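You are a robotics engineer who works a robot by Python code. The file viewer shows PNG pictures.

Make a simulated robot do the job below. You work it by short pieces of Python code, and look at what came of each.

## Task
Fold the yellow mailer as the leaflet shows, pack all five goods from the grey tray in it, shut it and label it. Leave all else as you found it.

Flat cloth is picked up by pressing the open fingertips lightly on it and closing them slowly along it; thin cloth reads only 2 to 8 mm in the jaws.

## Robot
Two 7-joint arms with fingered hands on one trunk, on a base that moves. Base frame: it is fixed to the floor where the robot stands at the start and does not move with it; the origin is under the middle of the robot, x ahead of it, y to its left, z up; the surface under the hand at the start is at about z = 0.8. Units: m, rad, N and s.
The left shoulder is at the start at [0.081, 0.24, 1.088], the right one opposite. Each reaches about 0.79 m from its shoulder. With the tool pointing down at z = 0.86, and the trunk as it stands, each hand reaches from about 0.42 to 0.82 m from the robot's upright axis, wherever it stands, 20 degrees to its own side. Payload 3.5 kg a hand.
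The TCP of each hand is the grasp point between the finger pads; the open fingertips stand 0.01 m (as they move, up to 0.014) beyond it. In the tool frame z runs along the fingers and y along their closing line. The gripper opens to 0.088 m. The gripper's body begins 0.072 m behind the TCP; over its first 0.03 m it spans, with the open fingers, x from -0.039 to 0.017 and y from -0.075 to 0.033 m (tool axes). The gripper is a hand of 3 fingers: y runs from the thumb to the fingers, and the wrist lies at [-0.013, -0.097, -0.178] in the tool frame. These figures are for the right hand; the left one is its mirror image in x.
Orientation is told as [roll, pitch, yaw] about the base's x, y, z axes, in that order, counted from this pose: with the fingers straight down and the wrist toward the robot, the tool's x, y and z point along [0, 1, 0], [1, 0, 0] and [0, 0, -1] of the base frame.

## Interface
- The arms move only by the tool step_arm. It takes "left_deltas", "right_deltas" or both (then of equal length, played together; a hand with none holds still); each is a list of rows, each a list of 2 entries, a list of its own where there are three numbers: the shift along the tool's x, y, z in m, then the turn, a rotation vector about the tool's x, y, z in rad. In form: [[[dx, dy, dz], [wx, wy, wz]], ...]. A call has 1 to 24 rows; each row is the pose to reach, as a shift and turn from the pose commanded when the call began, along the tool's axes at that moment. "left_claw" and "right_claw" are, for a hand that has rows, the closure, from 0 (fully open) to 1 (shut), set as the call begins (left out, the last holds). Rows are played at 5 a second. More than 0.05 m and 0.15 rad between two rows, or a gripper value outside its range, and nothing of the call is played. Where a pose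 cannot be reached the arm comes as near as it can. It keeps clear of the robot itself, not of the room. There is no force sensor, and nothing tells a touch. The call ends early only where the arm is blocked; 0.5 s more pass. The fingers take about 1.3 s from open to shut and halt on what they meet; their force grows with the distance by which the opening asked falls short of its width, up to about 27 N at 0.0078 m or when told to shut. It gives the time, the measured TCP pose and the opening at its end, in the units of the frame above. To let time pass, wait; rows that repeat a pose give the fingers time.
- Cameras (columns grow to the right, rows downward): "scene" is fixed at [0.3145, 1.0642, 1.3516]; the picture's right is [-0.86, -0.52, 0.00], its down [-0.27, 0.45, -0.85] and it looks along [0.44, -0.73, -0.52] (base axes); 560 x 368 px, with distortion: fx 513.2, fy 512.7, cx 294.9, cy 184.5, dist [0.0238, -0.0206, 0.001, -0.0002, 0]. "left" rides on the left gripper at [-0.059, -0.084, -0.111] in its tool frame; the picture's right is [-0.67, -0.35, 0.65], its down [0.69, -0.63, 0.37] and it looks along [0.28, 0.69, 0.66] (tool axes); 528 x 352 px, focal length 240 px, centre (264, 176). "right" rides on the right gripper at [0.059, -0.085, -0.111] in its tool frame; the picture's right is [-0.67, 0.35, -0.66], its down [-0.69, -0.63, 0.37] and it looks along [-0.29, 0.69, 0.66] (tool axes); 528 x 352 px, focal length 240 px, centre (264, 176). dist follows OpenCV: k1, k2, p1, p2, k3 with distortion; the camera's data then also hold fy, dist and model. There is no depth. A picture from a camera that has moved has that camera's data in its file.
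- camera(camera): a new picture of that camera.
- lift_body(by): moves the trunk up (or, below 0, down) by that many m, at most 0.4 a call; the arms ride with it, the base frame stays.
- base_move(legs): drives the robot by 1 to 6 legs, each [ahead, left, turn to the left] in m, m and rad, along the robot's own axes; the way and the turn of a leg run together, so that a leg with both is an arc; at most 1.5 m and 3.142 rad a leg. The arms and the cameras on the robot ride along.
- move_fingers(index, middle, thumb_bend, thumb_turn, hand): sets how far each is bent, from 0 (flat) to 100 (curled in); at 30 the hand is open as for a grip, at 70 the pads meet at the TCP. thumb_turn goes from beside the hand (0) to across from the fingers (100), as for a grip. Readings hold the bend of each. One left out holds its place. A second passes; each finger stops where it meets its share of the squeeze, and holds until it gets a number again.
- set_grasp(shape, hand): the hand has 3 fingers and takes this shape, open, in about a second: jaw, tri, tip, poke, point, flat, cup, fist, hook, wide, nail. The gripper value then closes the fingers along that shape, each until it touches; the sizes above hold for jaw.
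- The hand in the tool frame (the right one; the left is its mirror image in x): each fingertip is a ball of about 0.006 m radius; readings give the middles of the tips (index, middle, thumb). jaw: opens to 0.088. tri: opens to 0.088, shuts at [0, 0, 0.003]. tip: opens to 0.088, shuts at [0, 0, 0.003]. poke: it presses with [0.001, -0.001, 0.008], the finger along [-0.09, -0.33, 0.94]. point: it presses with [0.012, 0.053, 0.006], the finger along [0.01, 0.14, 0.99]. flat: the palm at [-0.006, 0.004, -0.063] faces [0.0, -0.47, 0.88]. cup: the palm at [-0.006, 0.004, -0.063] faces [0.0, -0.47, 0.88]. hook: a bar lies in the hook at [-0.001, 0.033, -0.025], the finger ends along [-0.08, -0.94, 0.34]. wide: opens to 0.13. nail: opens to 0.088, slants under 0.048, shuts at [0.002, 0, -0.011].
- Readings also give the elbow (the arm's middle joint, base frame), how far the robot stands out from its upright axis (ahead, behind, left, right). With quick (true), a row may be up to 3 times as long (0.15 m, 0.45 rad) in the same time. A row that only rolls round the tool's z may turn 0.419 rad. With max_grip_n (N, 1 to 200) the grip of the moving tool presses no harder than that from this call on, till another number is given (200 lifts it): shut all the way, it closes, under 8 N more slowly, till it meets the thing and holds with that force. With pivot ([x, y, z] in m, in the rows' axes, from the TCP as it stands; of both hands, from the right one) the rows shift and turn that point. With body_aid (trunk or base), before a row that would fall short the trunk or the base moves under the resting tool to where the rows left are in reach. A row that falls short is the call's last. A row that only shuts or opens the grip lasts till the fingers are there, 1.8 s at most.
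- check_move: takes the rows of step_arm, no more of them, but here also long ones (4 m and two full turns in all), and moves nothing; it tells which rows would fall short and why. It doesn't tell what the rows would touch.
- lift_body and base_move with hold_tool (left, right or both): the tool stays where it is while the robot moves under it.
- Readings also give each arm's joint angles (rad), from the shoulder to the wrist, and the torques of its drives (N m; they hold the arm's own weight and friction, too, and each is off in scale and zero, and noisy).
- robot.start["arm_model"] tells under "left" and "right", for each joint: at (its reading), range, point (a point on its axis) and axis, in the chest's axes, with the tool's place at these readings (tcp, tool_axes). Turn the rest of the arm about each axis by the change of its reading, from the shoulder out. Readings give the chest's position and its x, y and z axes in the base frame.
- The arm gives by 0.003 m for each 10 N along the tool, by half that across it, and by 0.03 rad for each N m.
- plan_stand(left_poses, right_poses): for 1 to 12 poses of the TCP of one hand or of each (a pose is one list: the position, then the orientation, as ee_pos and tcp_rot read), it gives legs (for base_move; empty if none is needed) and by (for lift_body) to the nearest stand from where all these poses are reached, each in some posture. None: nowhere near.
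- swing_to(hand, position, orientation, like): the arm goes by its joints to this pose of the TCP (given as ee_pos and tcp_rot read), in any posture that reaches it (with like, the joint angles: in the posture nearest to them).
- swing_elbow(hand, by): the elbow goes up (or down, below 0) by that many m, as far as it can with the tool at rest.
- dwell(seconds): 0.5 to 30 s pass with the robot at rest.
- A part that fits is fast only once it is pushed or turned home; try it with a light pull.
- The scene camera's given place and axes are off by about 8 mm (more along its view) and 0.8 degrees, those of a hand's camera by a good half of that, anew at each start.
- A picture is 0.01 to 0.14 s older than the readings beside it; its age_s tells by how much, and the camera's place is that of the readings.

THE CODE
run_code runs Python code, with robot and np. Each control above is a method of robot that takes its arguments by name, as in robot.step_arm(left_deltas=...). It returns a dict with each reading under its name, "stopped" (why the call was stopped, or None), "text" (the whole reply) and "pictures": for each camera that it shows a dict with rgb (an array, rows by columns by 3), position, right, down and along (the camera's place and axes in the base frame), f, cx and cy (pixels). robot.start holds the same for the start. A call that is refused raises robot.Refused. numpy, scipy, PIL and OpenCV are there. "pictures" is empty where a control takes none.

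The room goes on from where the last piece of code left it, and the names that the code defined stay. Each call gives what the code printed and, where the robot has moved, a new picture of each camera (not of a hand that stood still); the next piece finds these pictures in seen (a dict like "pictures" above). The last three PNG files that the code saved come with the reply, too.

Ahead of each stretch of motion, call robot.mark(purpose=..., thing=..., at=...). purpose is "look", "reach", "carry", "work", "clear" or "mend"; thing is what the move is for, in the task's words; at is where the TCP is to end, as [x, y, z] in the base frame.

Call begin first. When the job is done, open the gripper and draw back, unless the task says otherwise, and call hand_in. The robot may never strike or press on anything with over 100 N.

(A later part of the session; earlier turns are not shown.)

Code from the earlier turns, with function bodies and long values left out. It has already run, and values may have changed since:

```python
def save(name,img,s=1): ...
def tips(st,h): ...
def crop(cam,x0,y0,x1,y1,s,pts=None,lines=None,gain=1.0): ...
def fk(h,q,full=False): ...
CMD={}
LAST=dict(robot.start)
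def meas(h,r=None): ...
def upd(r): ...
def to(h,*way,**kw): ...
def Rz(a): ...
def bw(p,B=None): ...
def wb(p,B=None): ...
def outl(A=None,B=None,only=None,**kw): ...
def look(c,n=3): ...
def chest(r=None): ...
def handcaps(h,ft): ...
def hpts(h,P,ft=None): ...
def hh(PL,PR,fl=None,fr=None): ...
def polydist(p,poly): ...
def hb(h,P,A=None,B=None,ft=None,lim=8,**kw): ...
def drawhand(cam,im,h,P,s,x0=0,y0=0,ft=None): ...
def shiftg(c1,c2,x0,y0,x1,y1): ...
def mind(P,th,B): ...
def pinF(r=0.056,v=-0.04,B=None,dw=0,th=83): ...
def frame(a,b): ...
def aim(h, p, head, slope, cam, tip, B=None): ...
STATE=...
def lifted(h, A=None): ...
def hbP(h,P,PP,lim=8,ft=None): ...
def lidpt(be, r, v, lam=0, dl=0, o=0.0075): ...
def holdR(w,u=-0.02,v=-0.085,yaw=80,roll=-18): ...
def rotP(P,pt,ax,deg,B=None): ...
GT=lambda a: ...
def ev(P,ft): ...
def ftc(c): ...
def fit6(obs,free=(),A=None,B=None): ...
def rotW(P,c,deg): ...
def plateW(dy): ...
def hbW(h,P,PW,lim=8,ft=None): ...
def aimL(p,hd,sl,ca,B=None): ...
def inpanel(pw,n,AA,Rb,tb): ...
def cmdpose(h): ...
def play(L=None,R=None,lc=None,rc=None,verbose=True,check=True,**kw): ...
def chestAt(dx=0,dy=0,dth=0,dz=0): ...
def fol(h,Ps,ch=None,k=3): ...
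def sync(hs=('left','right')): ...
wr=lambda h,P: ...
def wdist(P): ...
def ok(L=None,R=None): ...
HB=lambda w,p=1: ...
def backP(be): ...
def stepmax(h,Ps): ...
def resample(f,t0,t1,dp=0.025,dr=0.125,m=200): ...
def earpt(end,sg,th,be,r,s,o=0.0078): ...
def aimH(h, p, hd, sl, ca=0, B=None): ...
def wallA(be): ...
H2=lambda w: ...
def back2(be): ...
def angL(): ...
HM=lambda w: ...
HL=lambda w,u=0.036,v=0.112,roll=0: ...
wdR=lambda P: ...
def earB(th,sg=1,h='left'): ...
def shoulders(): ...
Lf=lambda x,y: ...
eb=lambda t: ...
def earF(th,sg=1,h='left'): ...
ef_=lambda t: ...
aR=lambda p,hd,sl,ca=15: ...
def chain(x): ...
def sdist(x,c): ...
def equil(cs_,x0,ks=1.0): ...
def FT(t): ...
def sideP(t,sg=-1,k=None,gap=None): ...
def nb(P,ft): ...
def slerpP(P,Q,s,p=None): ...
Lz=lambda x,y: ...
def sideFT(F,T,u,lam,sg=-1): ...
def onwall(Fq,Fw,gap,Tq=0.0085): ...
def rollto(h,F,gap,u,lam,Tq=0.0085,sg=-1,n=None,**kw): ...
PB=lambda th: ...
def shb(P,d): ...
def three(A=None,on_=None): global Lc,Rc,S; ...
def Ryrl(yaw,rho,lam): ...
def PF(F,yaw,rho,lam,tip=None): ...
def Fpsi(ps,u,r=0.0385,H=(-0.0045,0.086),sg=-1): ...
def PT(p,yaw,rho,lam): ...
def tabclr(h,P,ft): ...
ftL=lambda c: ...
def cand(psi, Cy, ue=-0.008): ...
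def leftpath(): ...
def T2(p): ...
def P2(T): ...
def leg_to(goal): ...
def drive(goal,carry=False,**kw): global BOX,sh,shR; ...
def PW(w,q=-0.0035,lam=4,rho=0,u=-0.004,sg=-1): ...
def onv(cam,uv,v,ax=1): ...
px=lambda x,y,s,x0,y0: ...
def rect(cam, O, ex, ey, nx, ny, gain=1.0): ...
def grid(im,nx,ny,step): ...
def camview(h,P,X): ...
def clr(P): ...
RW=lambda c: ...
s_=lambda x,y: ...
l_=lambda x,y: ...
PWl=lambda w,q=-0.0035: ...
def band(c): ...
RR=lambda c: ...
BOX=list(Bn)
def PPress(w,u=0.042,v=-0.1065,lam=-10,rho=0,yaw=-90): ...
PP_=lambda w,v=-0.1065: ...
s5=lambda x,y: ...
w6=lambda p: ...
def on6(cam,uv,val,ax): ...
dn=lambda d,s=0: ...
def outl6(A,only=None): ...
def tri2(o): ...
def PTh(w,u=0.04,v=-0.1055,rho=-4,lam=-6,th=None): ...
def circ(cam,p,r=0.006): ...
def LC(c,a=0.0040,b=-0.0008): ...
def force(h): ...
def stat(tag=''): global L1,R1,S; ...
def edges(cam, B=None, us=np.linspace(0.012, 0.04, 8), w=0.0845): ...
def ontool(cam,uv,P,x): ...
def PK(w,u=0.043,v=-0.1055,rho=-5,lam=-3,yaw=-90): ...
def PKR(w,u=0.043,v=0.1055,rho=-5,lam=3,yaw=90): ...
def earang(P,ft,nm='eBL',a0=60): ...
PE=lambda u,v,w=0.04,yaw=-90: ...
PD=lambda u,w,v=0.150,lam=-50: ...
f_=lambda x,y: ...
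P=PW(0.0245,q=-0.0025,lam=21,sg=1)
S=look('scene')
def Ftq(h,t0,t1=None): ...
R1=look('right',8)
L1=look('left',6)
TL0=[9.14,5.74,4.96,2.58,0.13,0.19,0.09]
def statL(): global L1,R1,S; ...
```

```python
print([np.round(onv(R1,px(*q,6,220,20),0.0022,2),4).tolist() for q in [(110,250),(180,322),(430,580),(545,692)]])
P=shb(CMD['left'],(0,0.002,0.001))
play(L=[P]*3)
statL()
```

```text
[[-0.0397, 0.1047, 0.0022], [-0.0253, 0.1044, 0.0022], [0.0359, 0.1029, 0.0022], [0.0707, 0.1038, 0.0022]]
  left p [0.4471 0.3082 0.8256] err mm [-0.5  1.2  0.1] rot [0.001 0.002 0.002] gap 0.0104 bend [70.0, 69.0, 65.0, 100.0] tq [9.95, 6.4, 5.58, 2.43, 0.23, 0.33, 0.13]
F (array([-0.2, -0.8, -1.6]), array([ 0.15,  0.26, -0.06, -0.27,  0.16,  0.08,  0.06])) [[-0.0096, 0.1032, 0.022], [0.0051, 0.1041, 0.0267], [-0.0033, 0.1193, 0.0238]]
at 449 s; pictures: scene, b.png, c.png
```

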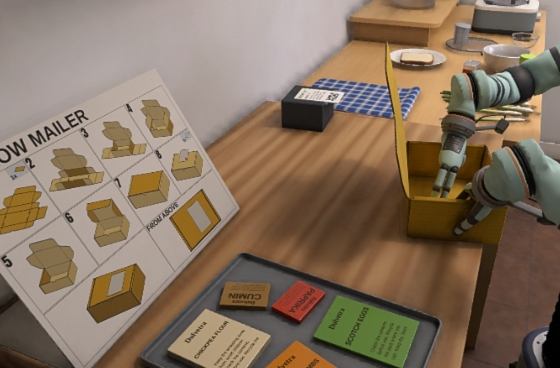

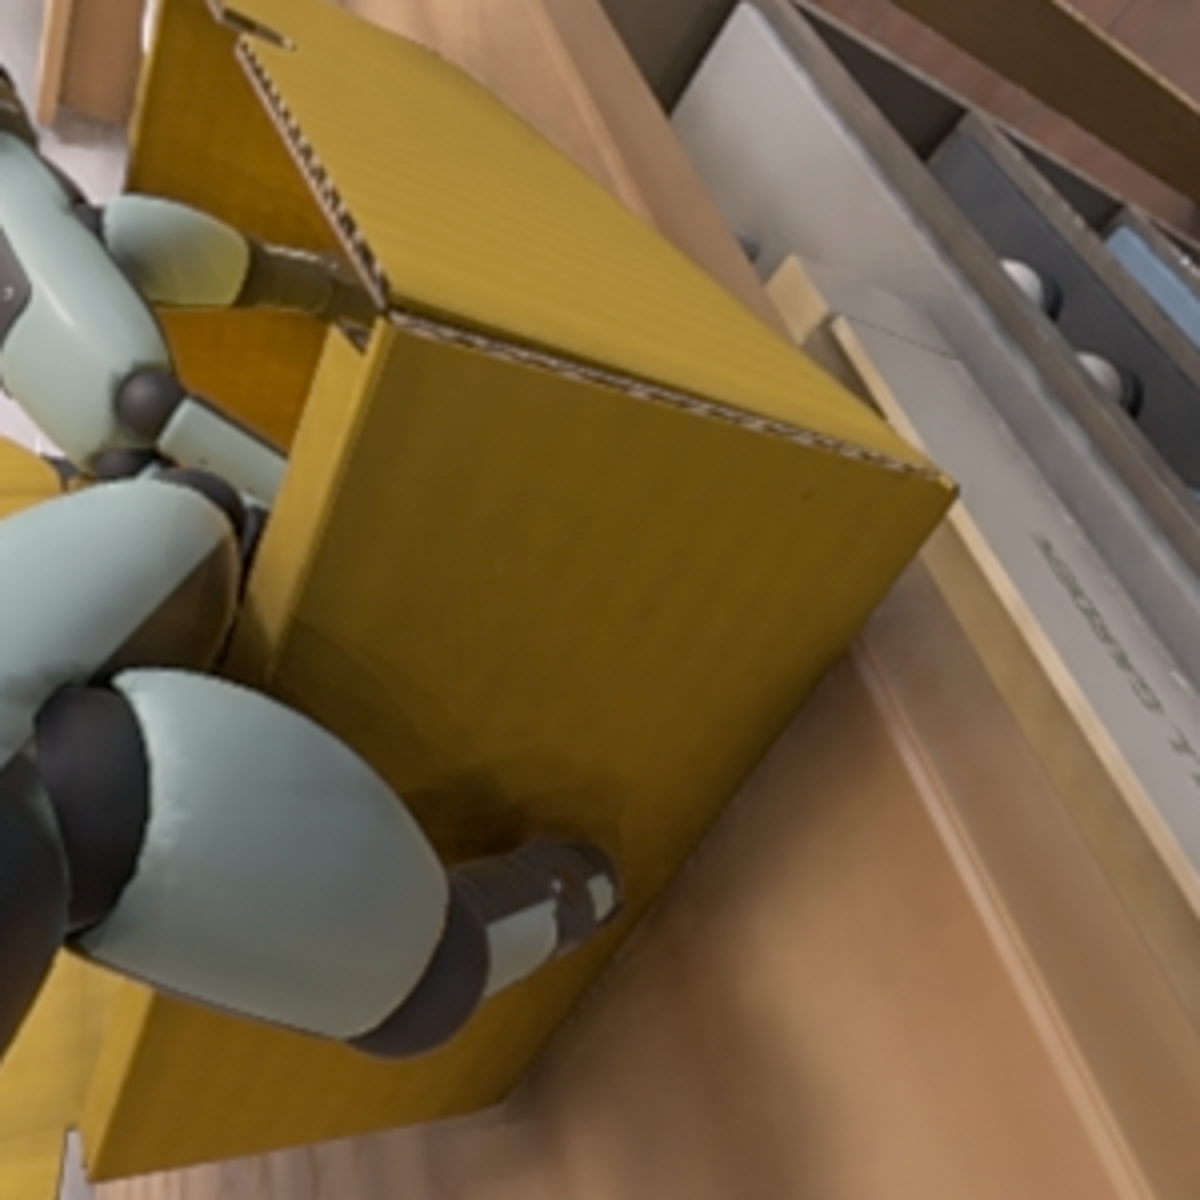

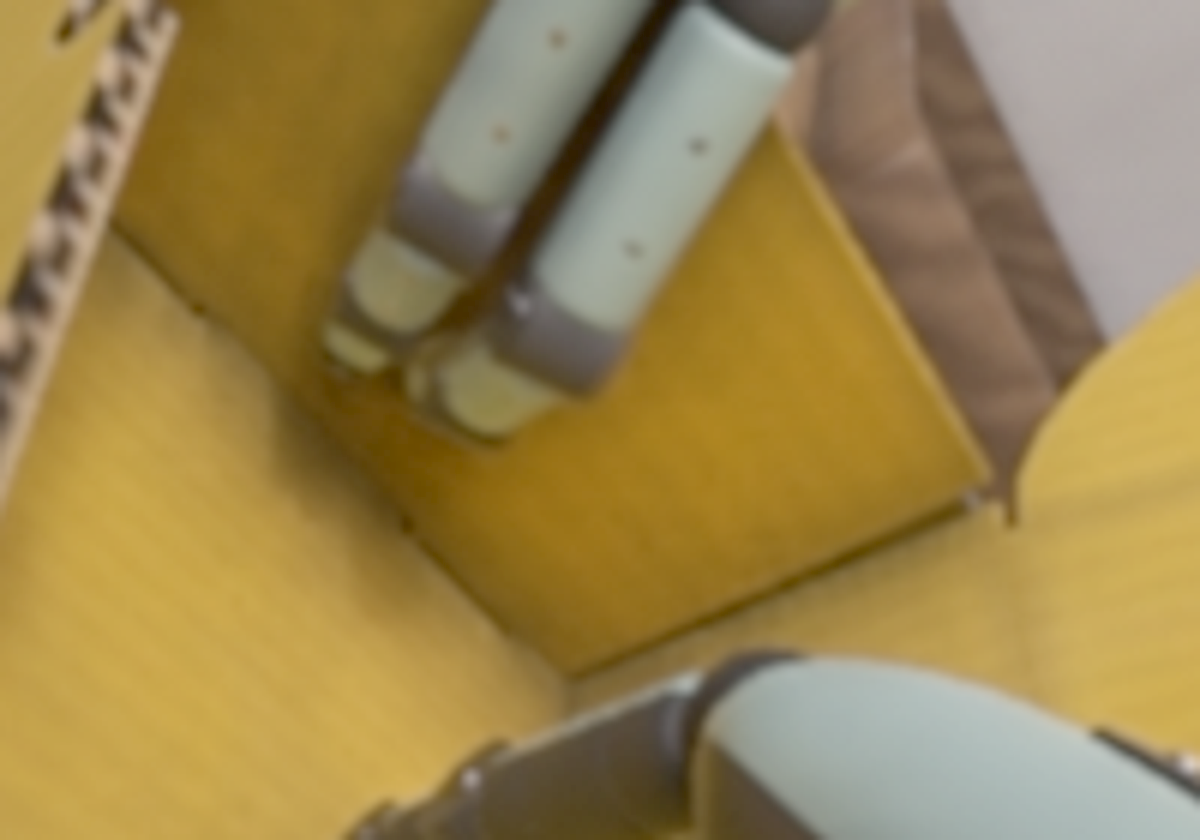

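```python
KNR=np.array([-0.003,0.013,-0.0145])
ftK=[[0.0028,-0.0143,-0.0284],[-0.008,-0.012,-0.0298],[0,-0.0568,-0.0006]]
def PKR(w,u=0.043,v=0.107,rho=-4,lam=2,yaw=82):
    R=Rz(BOX[2])@Ryrl(yaw,rho,lam);return (bw((u,v,w))-R@KNR,R)
STATE.update(sL=90,pL=90,iL=90,eBL=90,eFL=90,front=88)
PLm=meas('left')
for kw in [dict(),dict(yaw=90),dict(yaw=75),dict(lam=6),dict(u=0.048)]:
    P=PKR(0.082,**kw);print(kw,round(wdR(P),3),round(wdR(PKR(0.062,**kw)),3),hh(PLm,P,fr=ftK),hb('right',P,STATE,ft=ftK,lim=10),ok(R=[PKR(0.062,**kw)]))
```

```text
{} 0.576 0.577 (29, 'palm', 'ix3') {'eBL:ix1': 9, 'eBL:ix2': 8, 'eBL:mid1': 7, 'eBL:mid2': 5, 'sL:ix1': 6, 'sL:ix2': 6, 'sL:mid1': 3, 'sL:mid2': 2, 'pL:ix1': 7, 'pL:ix2': 5, 'pL:ix3': 9, 'pL:mid1': 3, 'pL:mid2': 2, 'pL:mid3': 9, 'iL:ix1': 9, 'iL:ix2': 4, 'iL:ix3': 9, 'iL:mid1': 7, 'iL:mid2': 1, 'iL:mid3': 9} OK
{'yaw': 90} 0.587 0.588 (27, 'palm', 'palm') {'eBL:ix1': 9, 'eBL:ix2': 8, 'eBL:mid1': 7, 'eBL:mid2': 5, 'sL:ix1': 6, 'sL:ix2': 6, 'sL:mid1': 4, 'sL:mid2': 2, 'pL:ix1': 6, 'pL:ix2': 5, 'pL:ix3': 10, 'pL:mid1': 4, 'pL:mid2': 2, 'pL:mid3': 8, 'iL:ix1': 8, 'iL:ix2': 5, 'iL:mid1': 8, 'iL:mid2': 1, 'iL:mid3': 8} OK
{'yaw': 75} 0.567 0.569 (26, 'palm', 'ix3') {'eBL:ix1': 10, 'eBL:ix2': 8, 'eBL:mid1': 6, 'eBL:mid2': 5, 'sL:ix1': 6, 'sL:ix2': 5, 'sL:mid1': 3, 'sL:mid2': 2, 'pL:ix1': 7, 'pL:ix2': 5, 'pL:ix3': 8, 'pL:mid1': 3, 'pL:mid2': 2, 'pL:mid3': 9, 'iL:ix1': 9, 'iL:ix2': 4, 'iL:ix3': 8, 'iL:mid1': 6, 'iL:mid2': 1, 'iL:mid3': 9} OK
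{'lam': 6} 0.568 0.569 (26, 'palm', 'palm') {'eBL:ix1': 9, 'eBL:ix2': 7, 'eBL:mid1': 7, 'eBL:mid2': 5, 'sL:ix1': 6, 'sL:ix2': 5, 'sL:mid1': 4, 'sL:mid2': 2, 'pL:ix1': 6, 'pL:ix2': 4, 'pL:ix3': 9, 'pL:mid1': 4, 'pL:mid2': 2, 'pL:mid3': 9, 'iL:ix1': 8, 'iL:ix2': 4, 'iL:ix3': 9, 'iL:mid1': 7, 'iL:mid2': 2, 'iL:mid3': 9} OK
{'u': 0.048} 0.58 0.581 (34, 'palm', 'ix3') {'eBL:ix1': 9, 'eBL:ix2': 8, 'eBL:mid1': 7, 'eBL:mid2': 5, 'sL:ix1': 6, 'sL:ix2': 6, 'sL:mid1': 3, 'sL:mid2': 2, 'pL:ix1': 7, 'pL:ix2': 5, 'pL:ix3': 9, 'pL:mid1': 3, 'pL:mid2': 2, 'pL:mid3': 9, 'iL:ix1': 9, 'iL:ix2': 4, 'iL:ix3': 9, 'iL:mid1': 7, 'iL:mid2': 1, 'iL:mid3': 9} OK
at 452 s; pictures: scene
```

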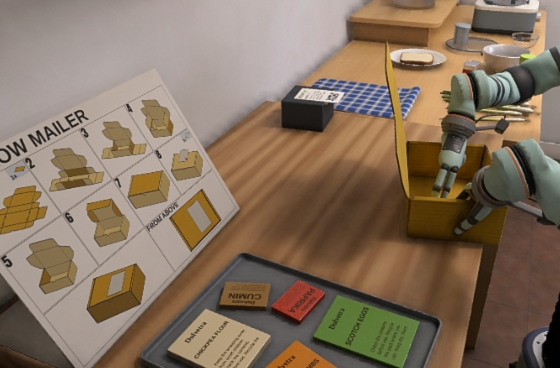

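```python
Pmid=PT((0.025,0.005,0.085),78,-2,4)
robot.mark(purpose='reach',thing='top of the left inner wall of the mailer',at=[float(a) for a in PKR(0.097)[0]])
Rr=to('right',shb(CMD['right'],(0.002,0.0,0.025)),Pmid,dp=0.022)
play(L=[CMD['left']],R=Rr,lc=1.0,max_grip_n=16,verbose=False)
r=upd(robot.move_fingers(index=88,middle=88,thumb_bend=22,hand='right'))
play(R=to('right',PKR(0.104,v=0.07),PKR(0.098),dp=0.022),max_grip_n=200)
TR0=list(LAST['right_joint torques'])
S=look('scene');L1=look('left');R1=look('right');print(LAST['right_fingertips'],np.round(wb(tips(LAST,'left')),4).tolist())
save('a.png',crop(S,380,100,560,300,5,gain=1.4,lines=outl(STATE,only=['base','front','back'])));save('b.png',crop(L1,130,20,430,320,4,gain=1.3));save('c.png',crop(R1,100,40,380,300,4.5,gain=1.5))
```

```text
right p [0.4956 0.3076 0.885 ] err mm [1.9 1.  0.7] rot [-0.003 -0.003 -0.005] gap 0.0347 bend [88.0, 88.0, 37.0, 100.0] tq [9.88, 2.05, 2.4, 4.8, 0.31, 0.23, -0.1]
[[0.0037, -0.0139, -0.0277], [-0.0082, -0.0115, -0.0289], [0.0004, -0.0549, -0.0009]] [[-0.0066, 0.1032, 0.0244], [0.0053, 0.1036, 0.0282], [-0.0028, 0.1198, 0.0265]]
at 458 s; pictures: scene, right, a.png, b.png, c.png
```

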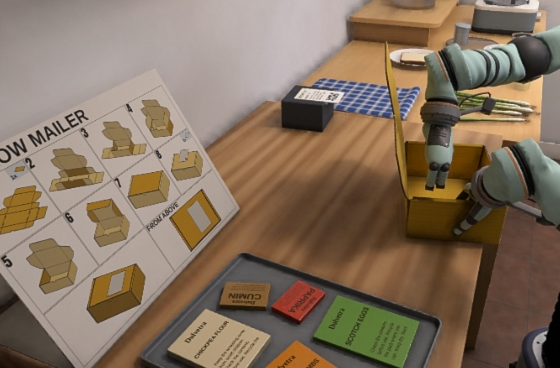

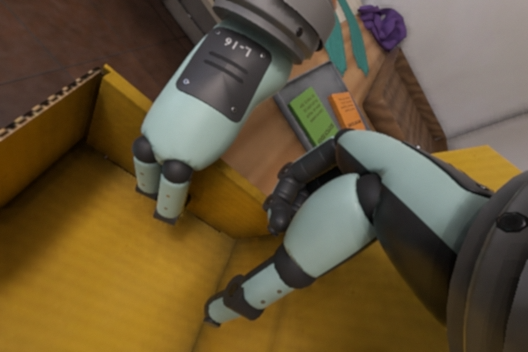

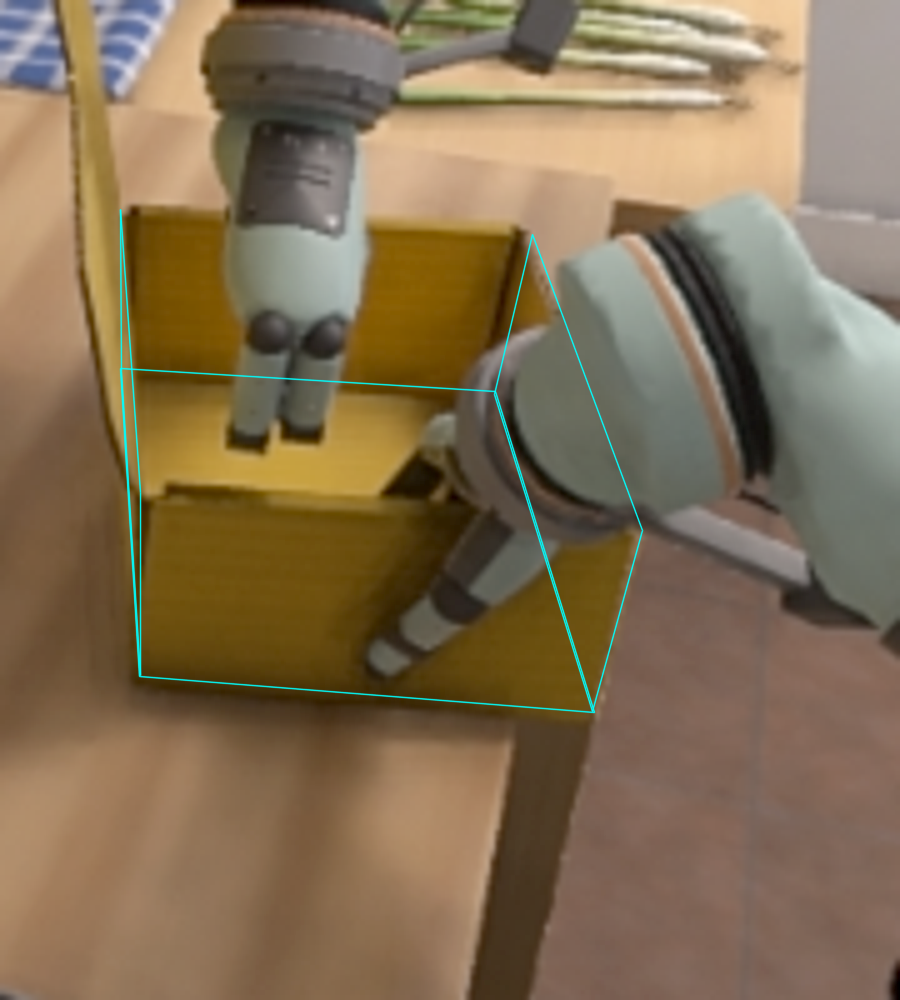

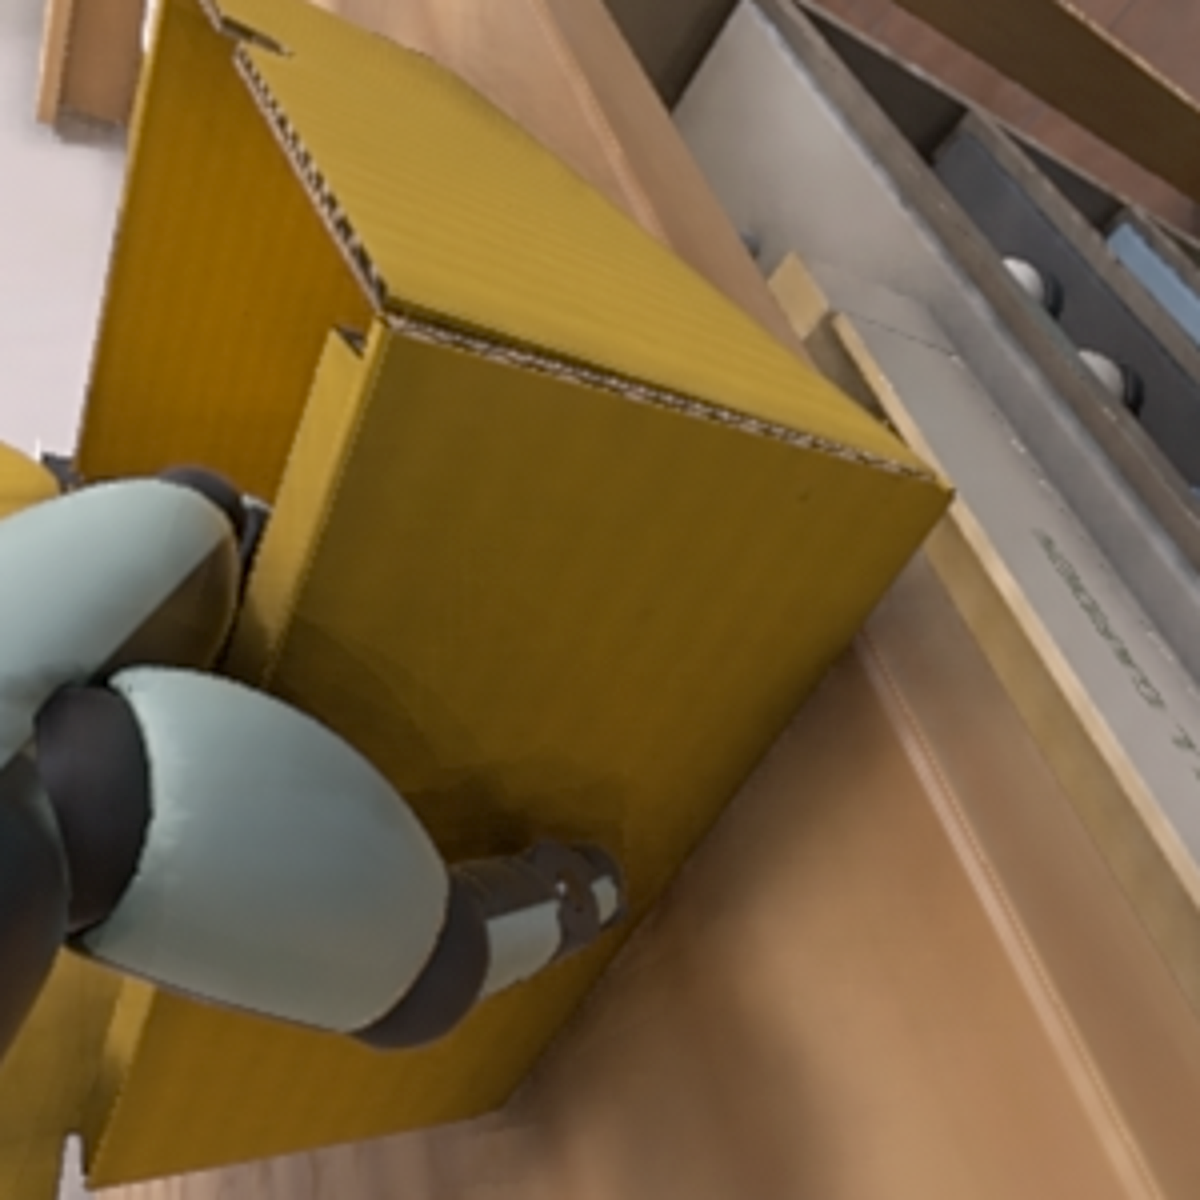

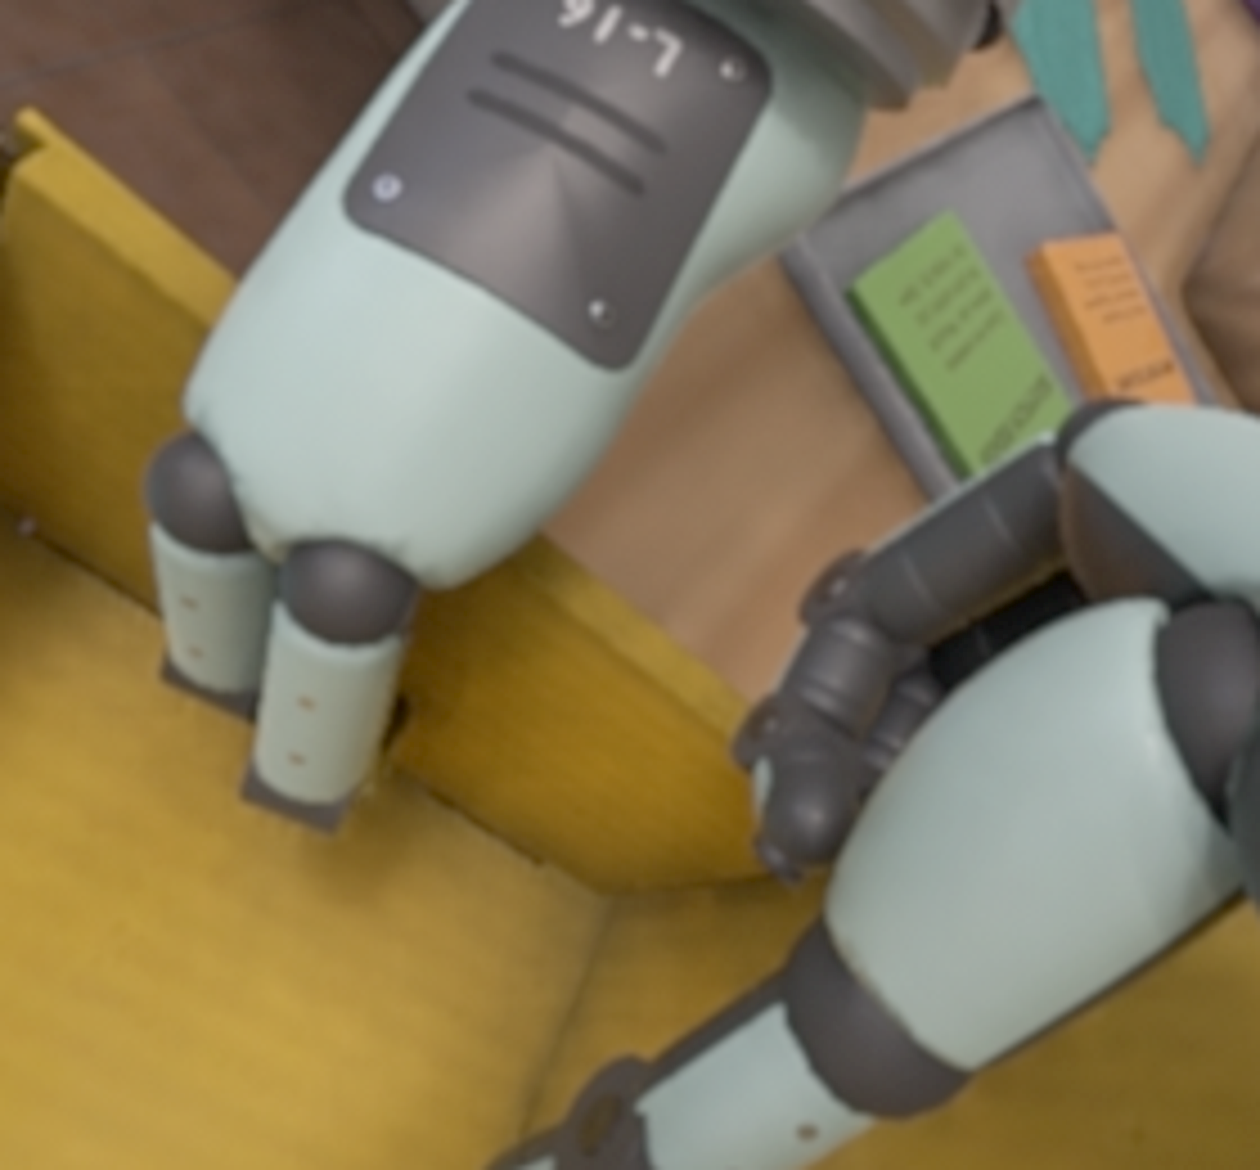

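```python
print('ridge',[np.round(onv(R1,px(*q,4.5,100,40),0.0845,2)[:2],4).tolist() for q in [(22,178),(200,325),(530,578),(730,742)]])
Pm=meas('right');a,b=[ontool(R1,px(*q,4.5,100,40),Pm,x) for q,x in [((832,592),0.011),((758,733),0.009)]];print('pins',np.round(wb(Pm[0]+Pm[1]@a),4),np.round(wb(Pm[0]+Pm[1]@b),4))
def statR():
    global S,L1,R1
    S=look('scene',1);L1=look('left');R1=look('right');print('F right',Ftq('right',TR0),'F left',Ftq('left',TL0),LAST['right_bend'])
    save('b.png',crop(L1,190,70,270,150,10,gain=1.3));save('c.png',crop(R1,100,40,380,300,4.5,gain=1.5))
robot.mark(purpose='work',thing='press the top of the left inner wall down',at=[float(a) for a in PKR(0.082)[0]])
play(R=[PKR(w,v=0.106) for w in (0.091,0.085,0.081,0.077,0.074,0.074)])
statR()
```

```text
ridge [[-0.0686, 0.1063], [-0.0465, 0.1056], [0.0029, 0.1065], [0.0421, 0.1056]]
pins [0.0319 0.1166 0.1115] [0.0307 0.0934 0.108 ]
  right p [0.4941 0.3067 0.8643] err mm [0. 1. 4.] rot [ 0.007 -0.007 -0.007] gap 0.0347 bend [88.0, 88.0, 37.0, 100.0] tq [5.58, 0.73, -0.31, 1.47, 0.16, -0.52, -0.13]
F right (array([-0.4, -1.1, 11.2]), array([ 1.05, -0.52, -0.01, -1.07,  0.26, -0.09,  0.03])) F left (array([ 0.9, -1.3,  0.5]), array([ 0.33,  0.23, -0.08, -0.39,  0.22,  0.04,  0.09])) [88.0, 88.0, 37.0, 100.0]
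at 460 s; pictures: scene, right, b.png, c.png
```

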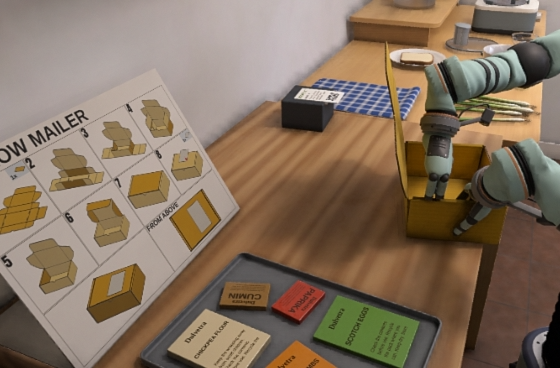

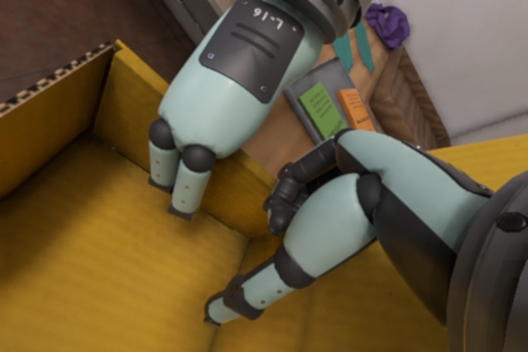

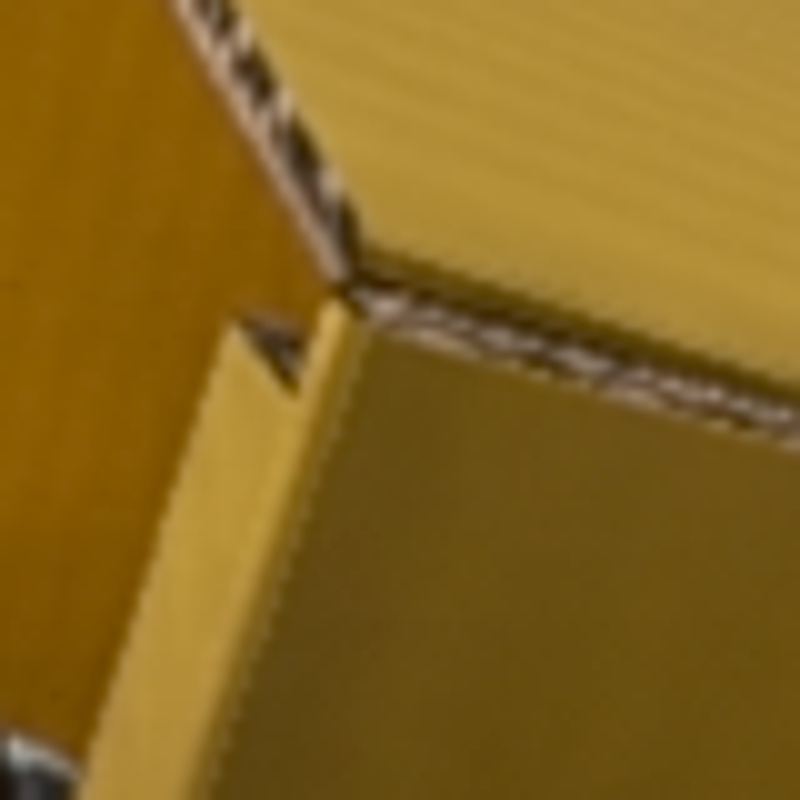

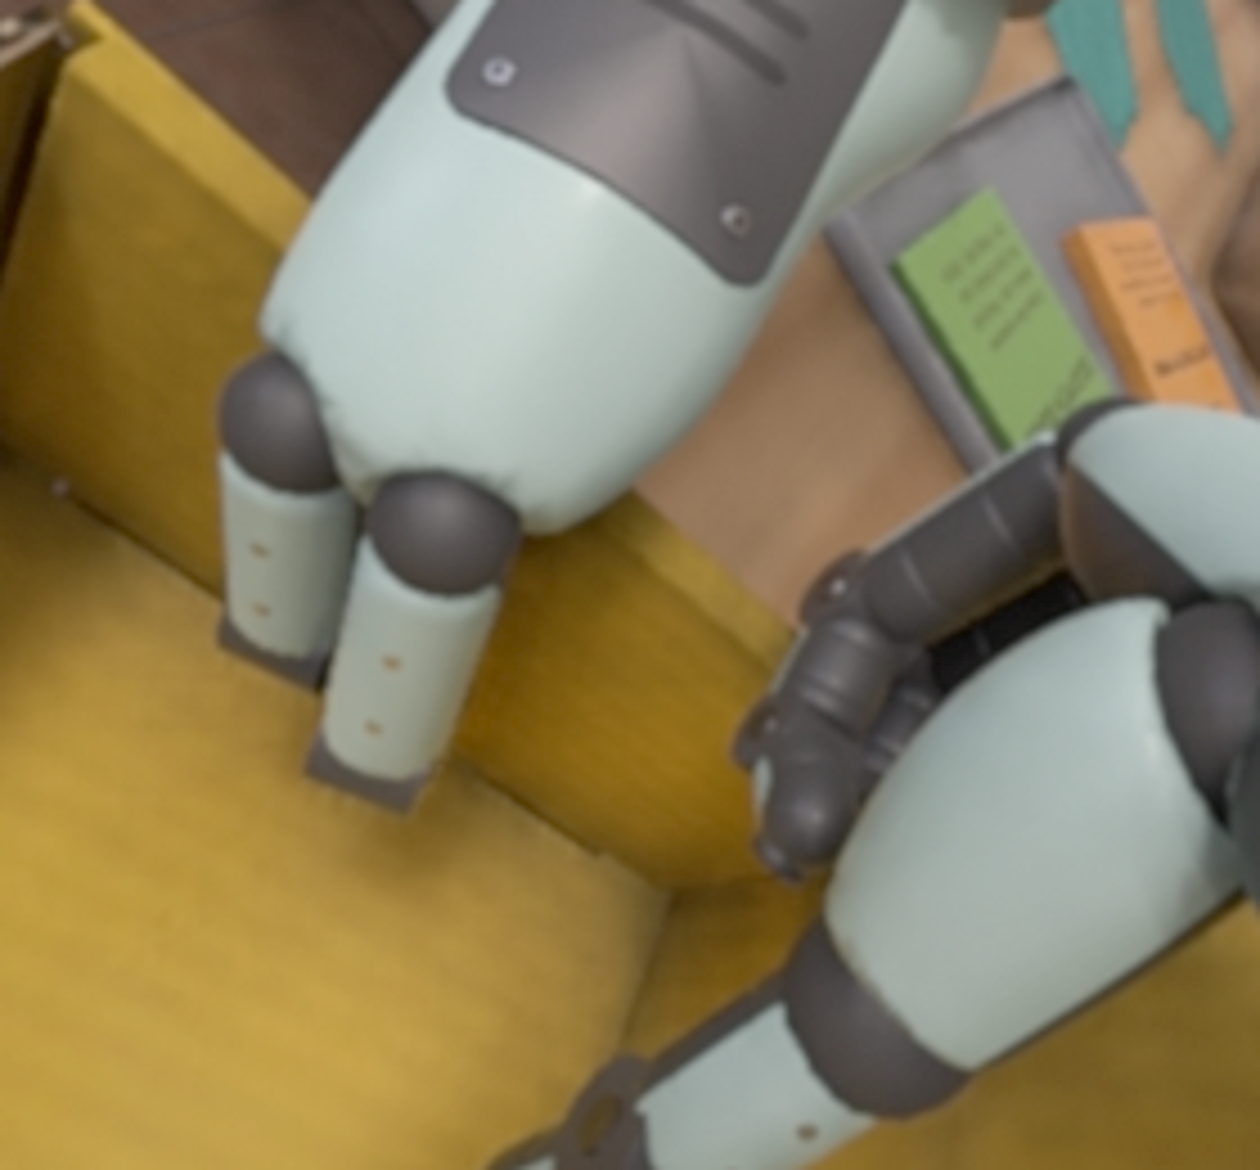

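```python
play(R=[PKR(w,v=0.106,u=u) for w,u in ((0.070,0.0433),(0.066,0.0436),(0.0625,0.044),(0.0605,0.044),(0.0605,0.044))])
statR()
```

```text
right p [0.4943 0.3077 0.8633] err mm [-0.7  1.7 16.5] rot [ 0.028 -0.006 -0.005] gap 0.0347 bend [88.0, 88.0, 37.0, 100.0] tq [-4.14, 0.31, -6.04, -5.6, -1.11, -1.71, -0.14]
F right (array([-6.9, -5.5, 36.1]), array([ 2.52, -0.83, -0.34, -2.36,  0.66, -0.1 ,  0.28])) F left (array([ 2.1,  1.4, -2.3]), array([ 0.38,  0.19, -0.05, -0.49,  0.28,  0.02,  0.08])) [88.0, 88.0, 37.0, 100.0]
at 461 s; pictures: scene, b.png, c.png
```

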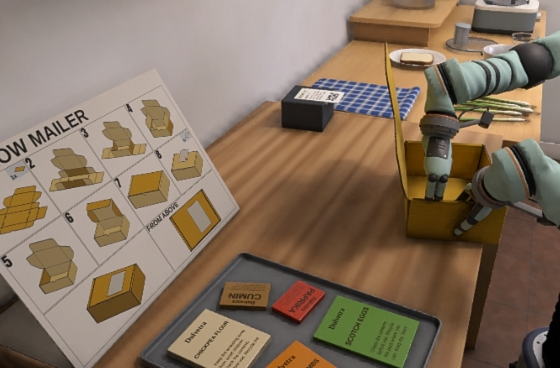

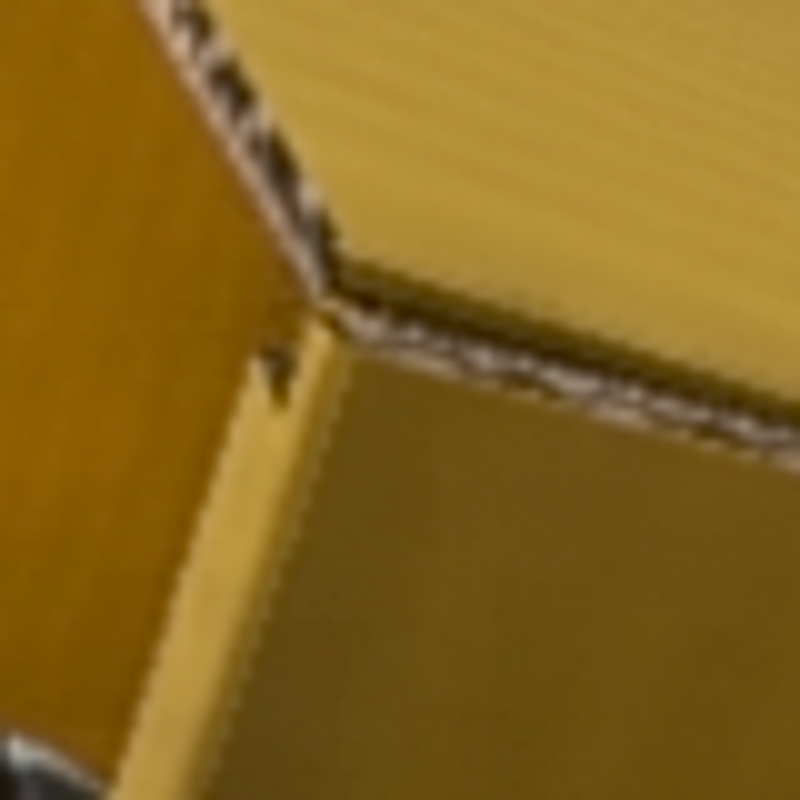

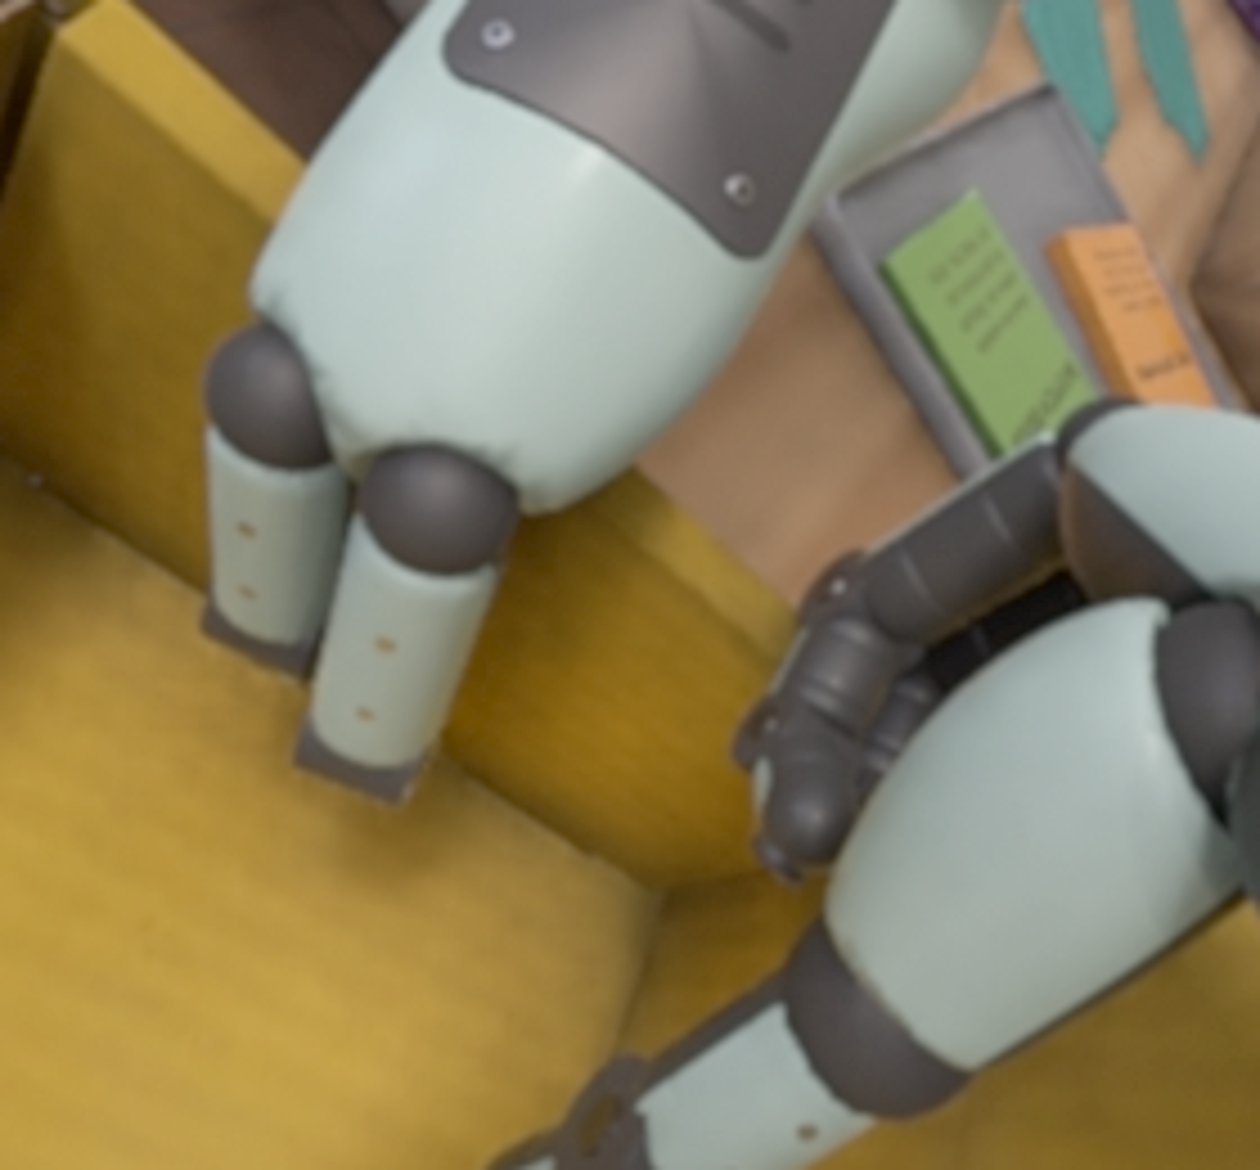

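```python
robot.mark(purpose='clear',thing='let go of the left wall of the mailer',at=[float(a) for a in PKR(0.11,v=0.09)[0]])
play(L=[CMD['left']],lc=0.72,verbose=False)
print(Ftq('right',TR0),LAST['left_finger_gap'])
play(R=[PKR(w,v=v,u=0.044) for w,v in ((0.067,0.106),(0.075,0.106),(0.085,0.106),(0.097,0.103),(0.11,0.09))])
statR()
S=look('scene');save('a.png',crop(S,380,100,560,300,5,gain=1.4,lines=outl(STATE,only=['base'])))
```

```text
(array([-3. , -2.4, 32.8]), array([ 2.97, -1.18, -0.41, -2.59,  0.62, -0.19,  0.18])) 0.0231
  right p [0.501  0.2919 0.8962] err mm [-0.   0.7 -0.1] rot [-0.    -0.003 -0.004] gap 0.0347 bend [88.0, 88.0, 37.0, 100.0] tq [10.04, 1.31, 2.73, 4.31, 0.28, 0.3, -0.12]
F right (array([-1. , -1.4,  0.6]), array([ 0.14, -0.5 ,  0.34, -0.45,  0.03, -0.12, -0.01])) F left (array([-1.4,  0.1, -1.6]), array([ 0.29, -0.15,  0.06, -0.38,  0.2 , -0.09,  0.06])) [88.0, 88.0, 37.0, 100.0]
at 465 s; pictures: scene, right, left, b.png, c.png, a.png
```

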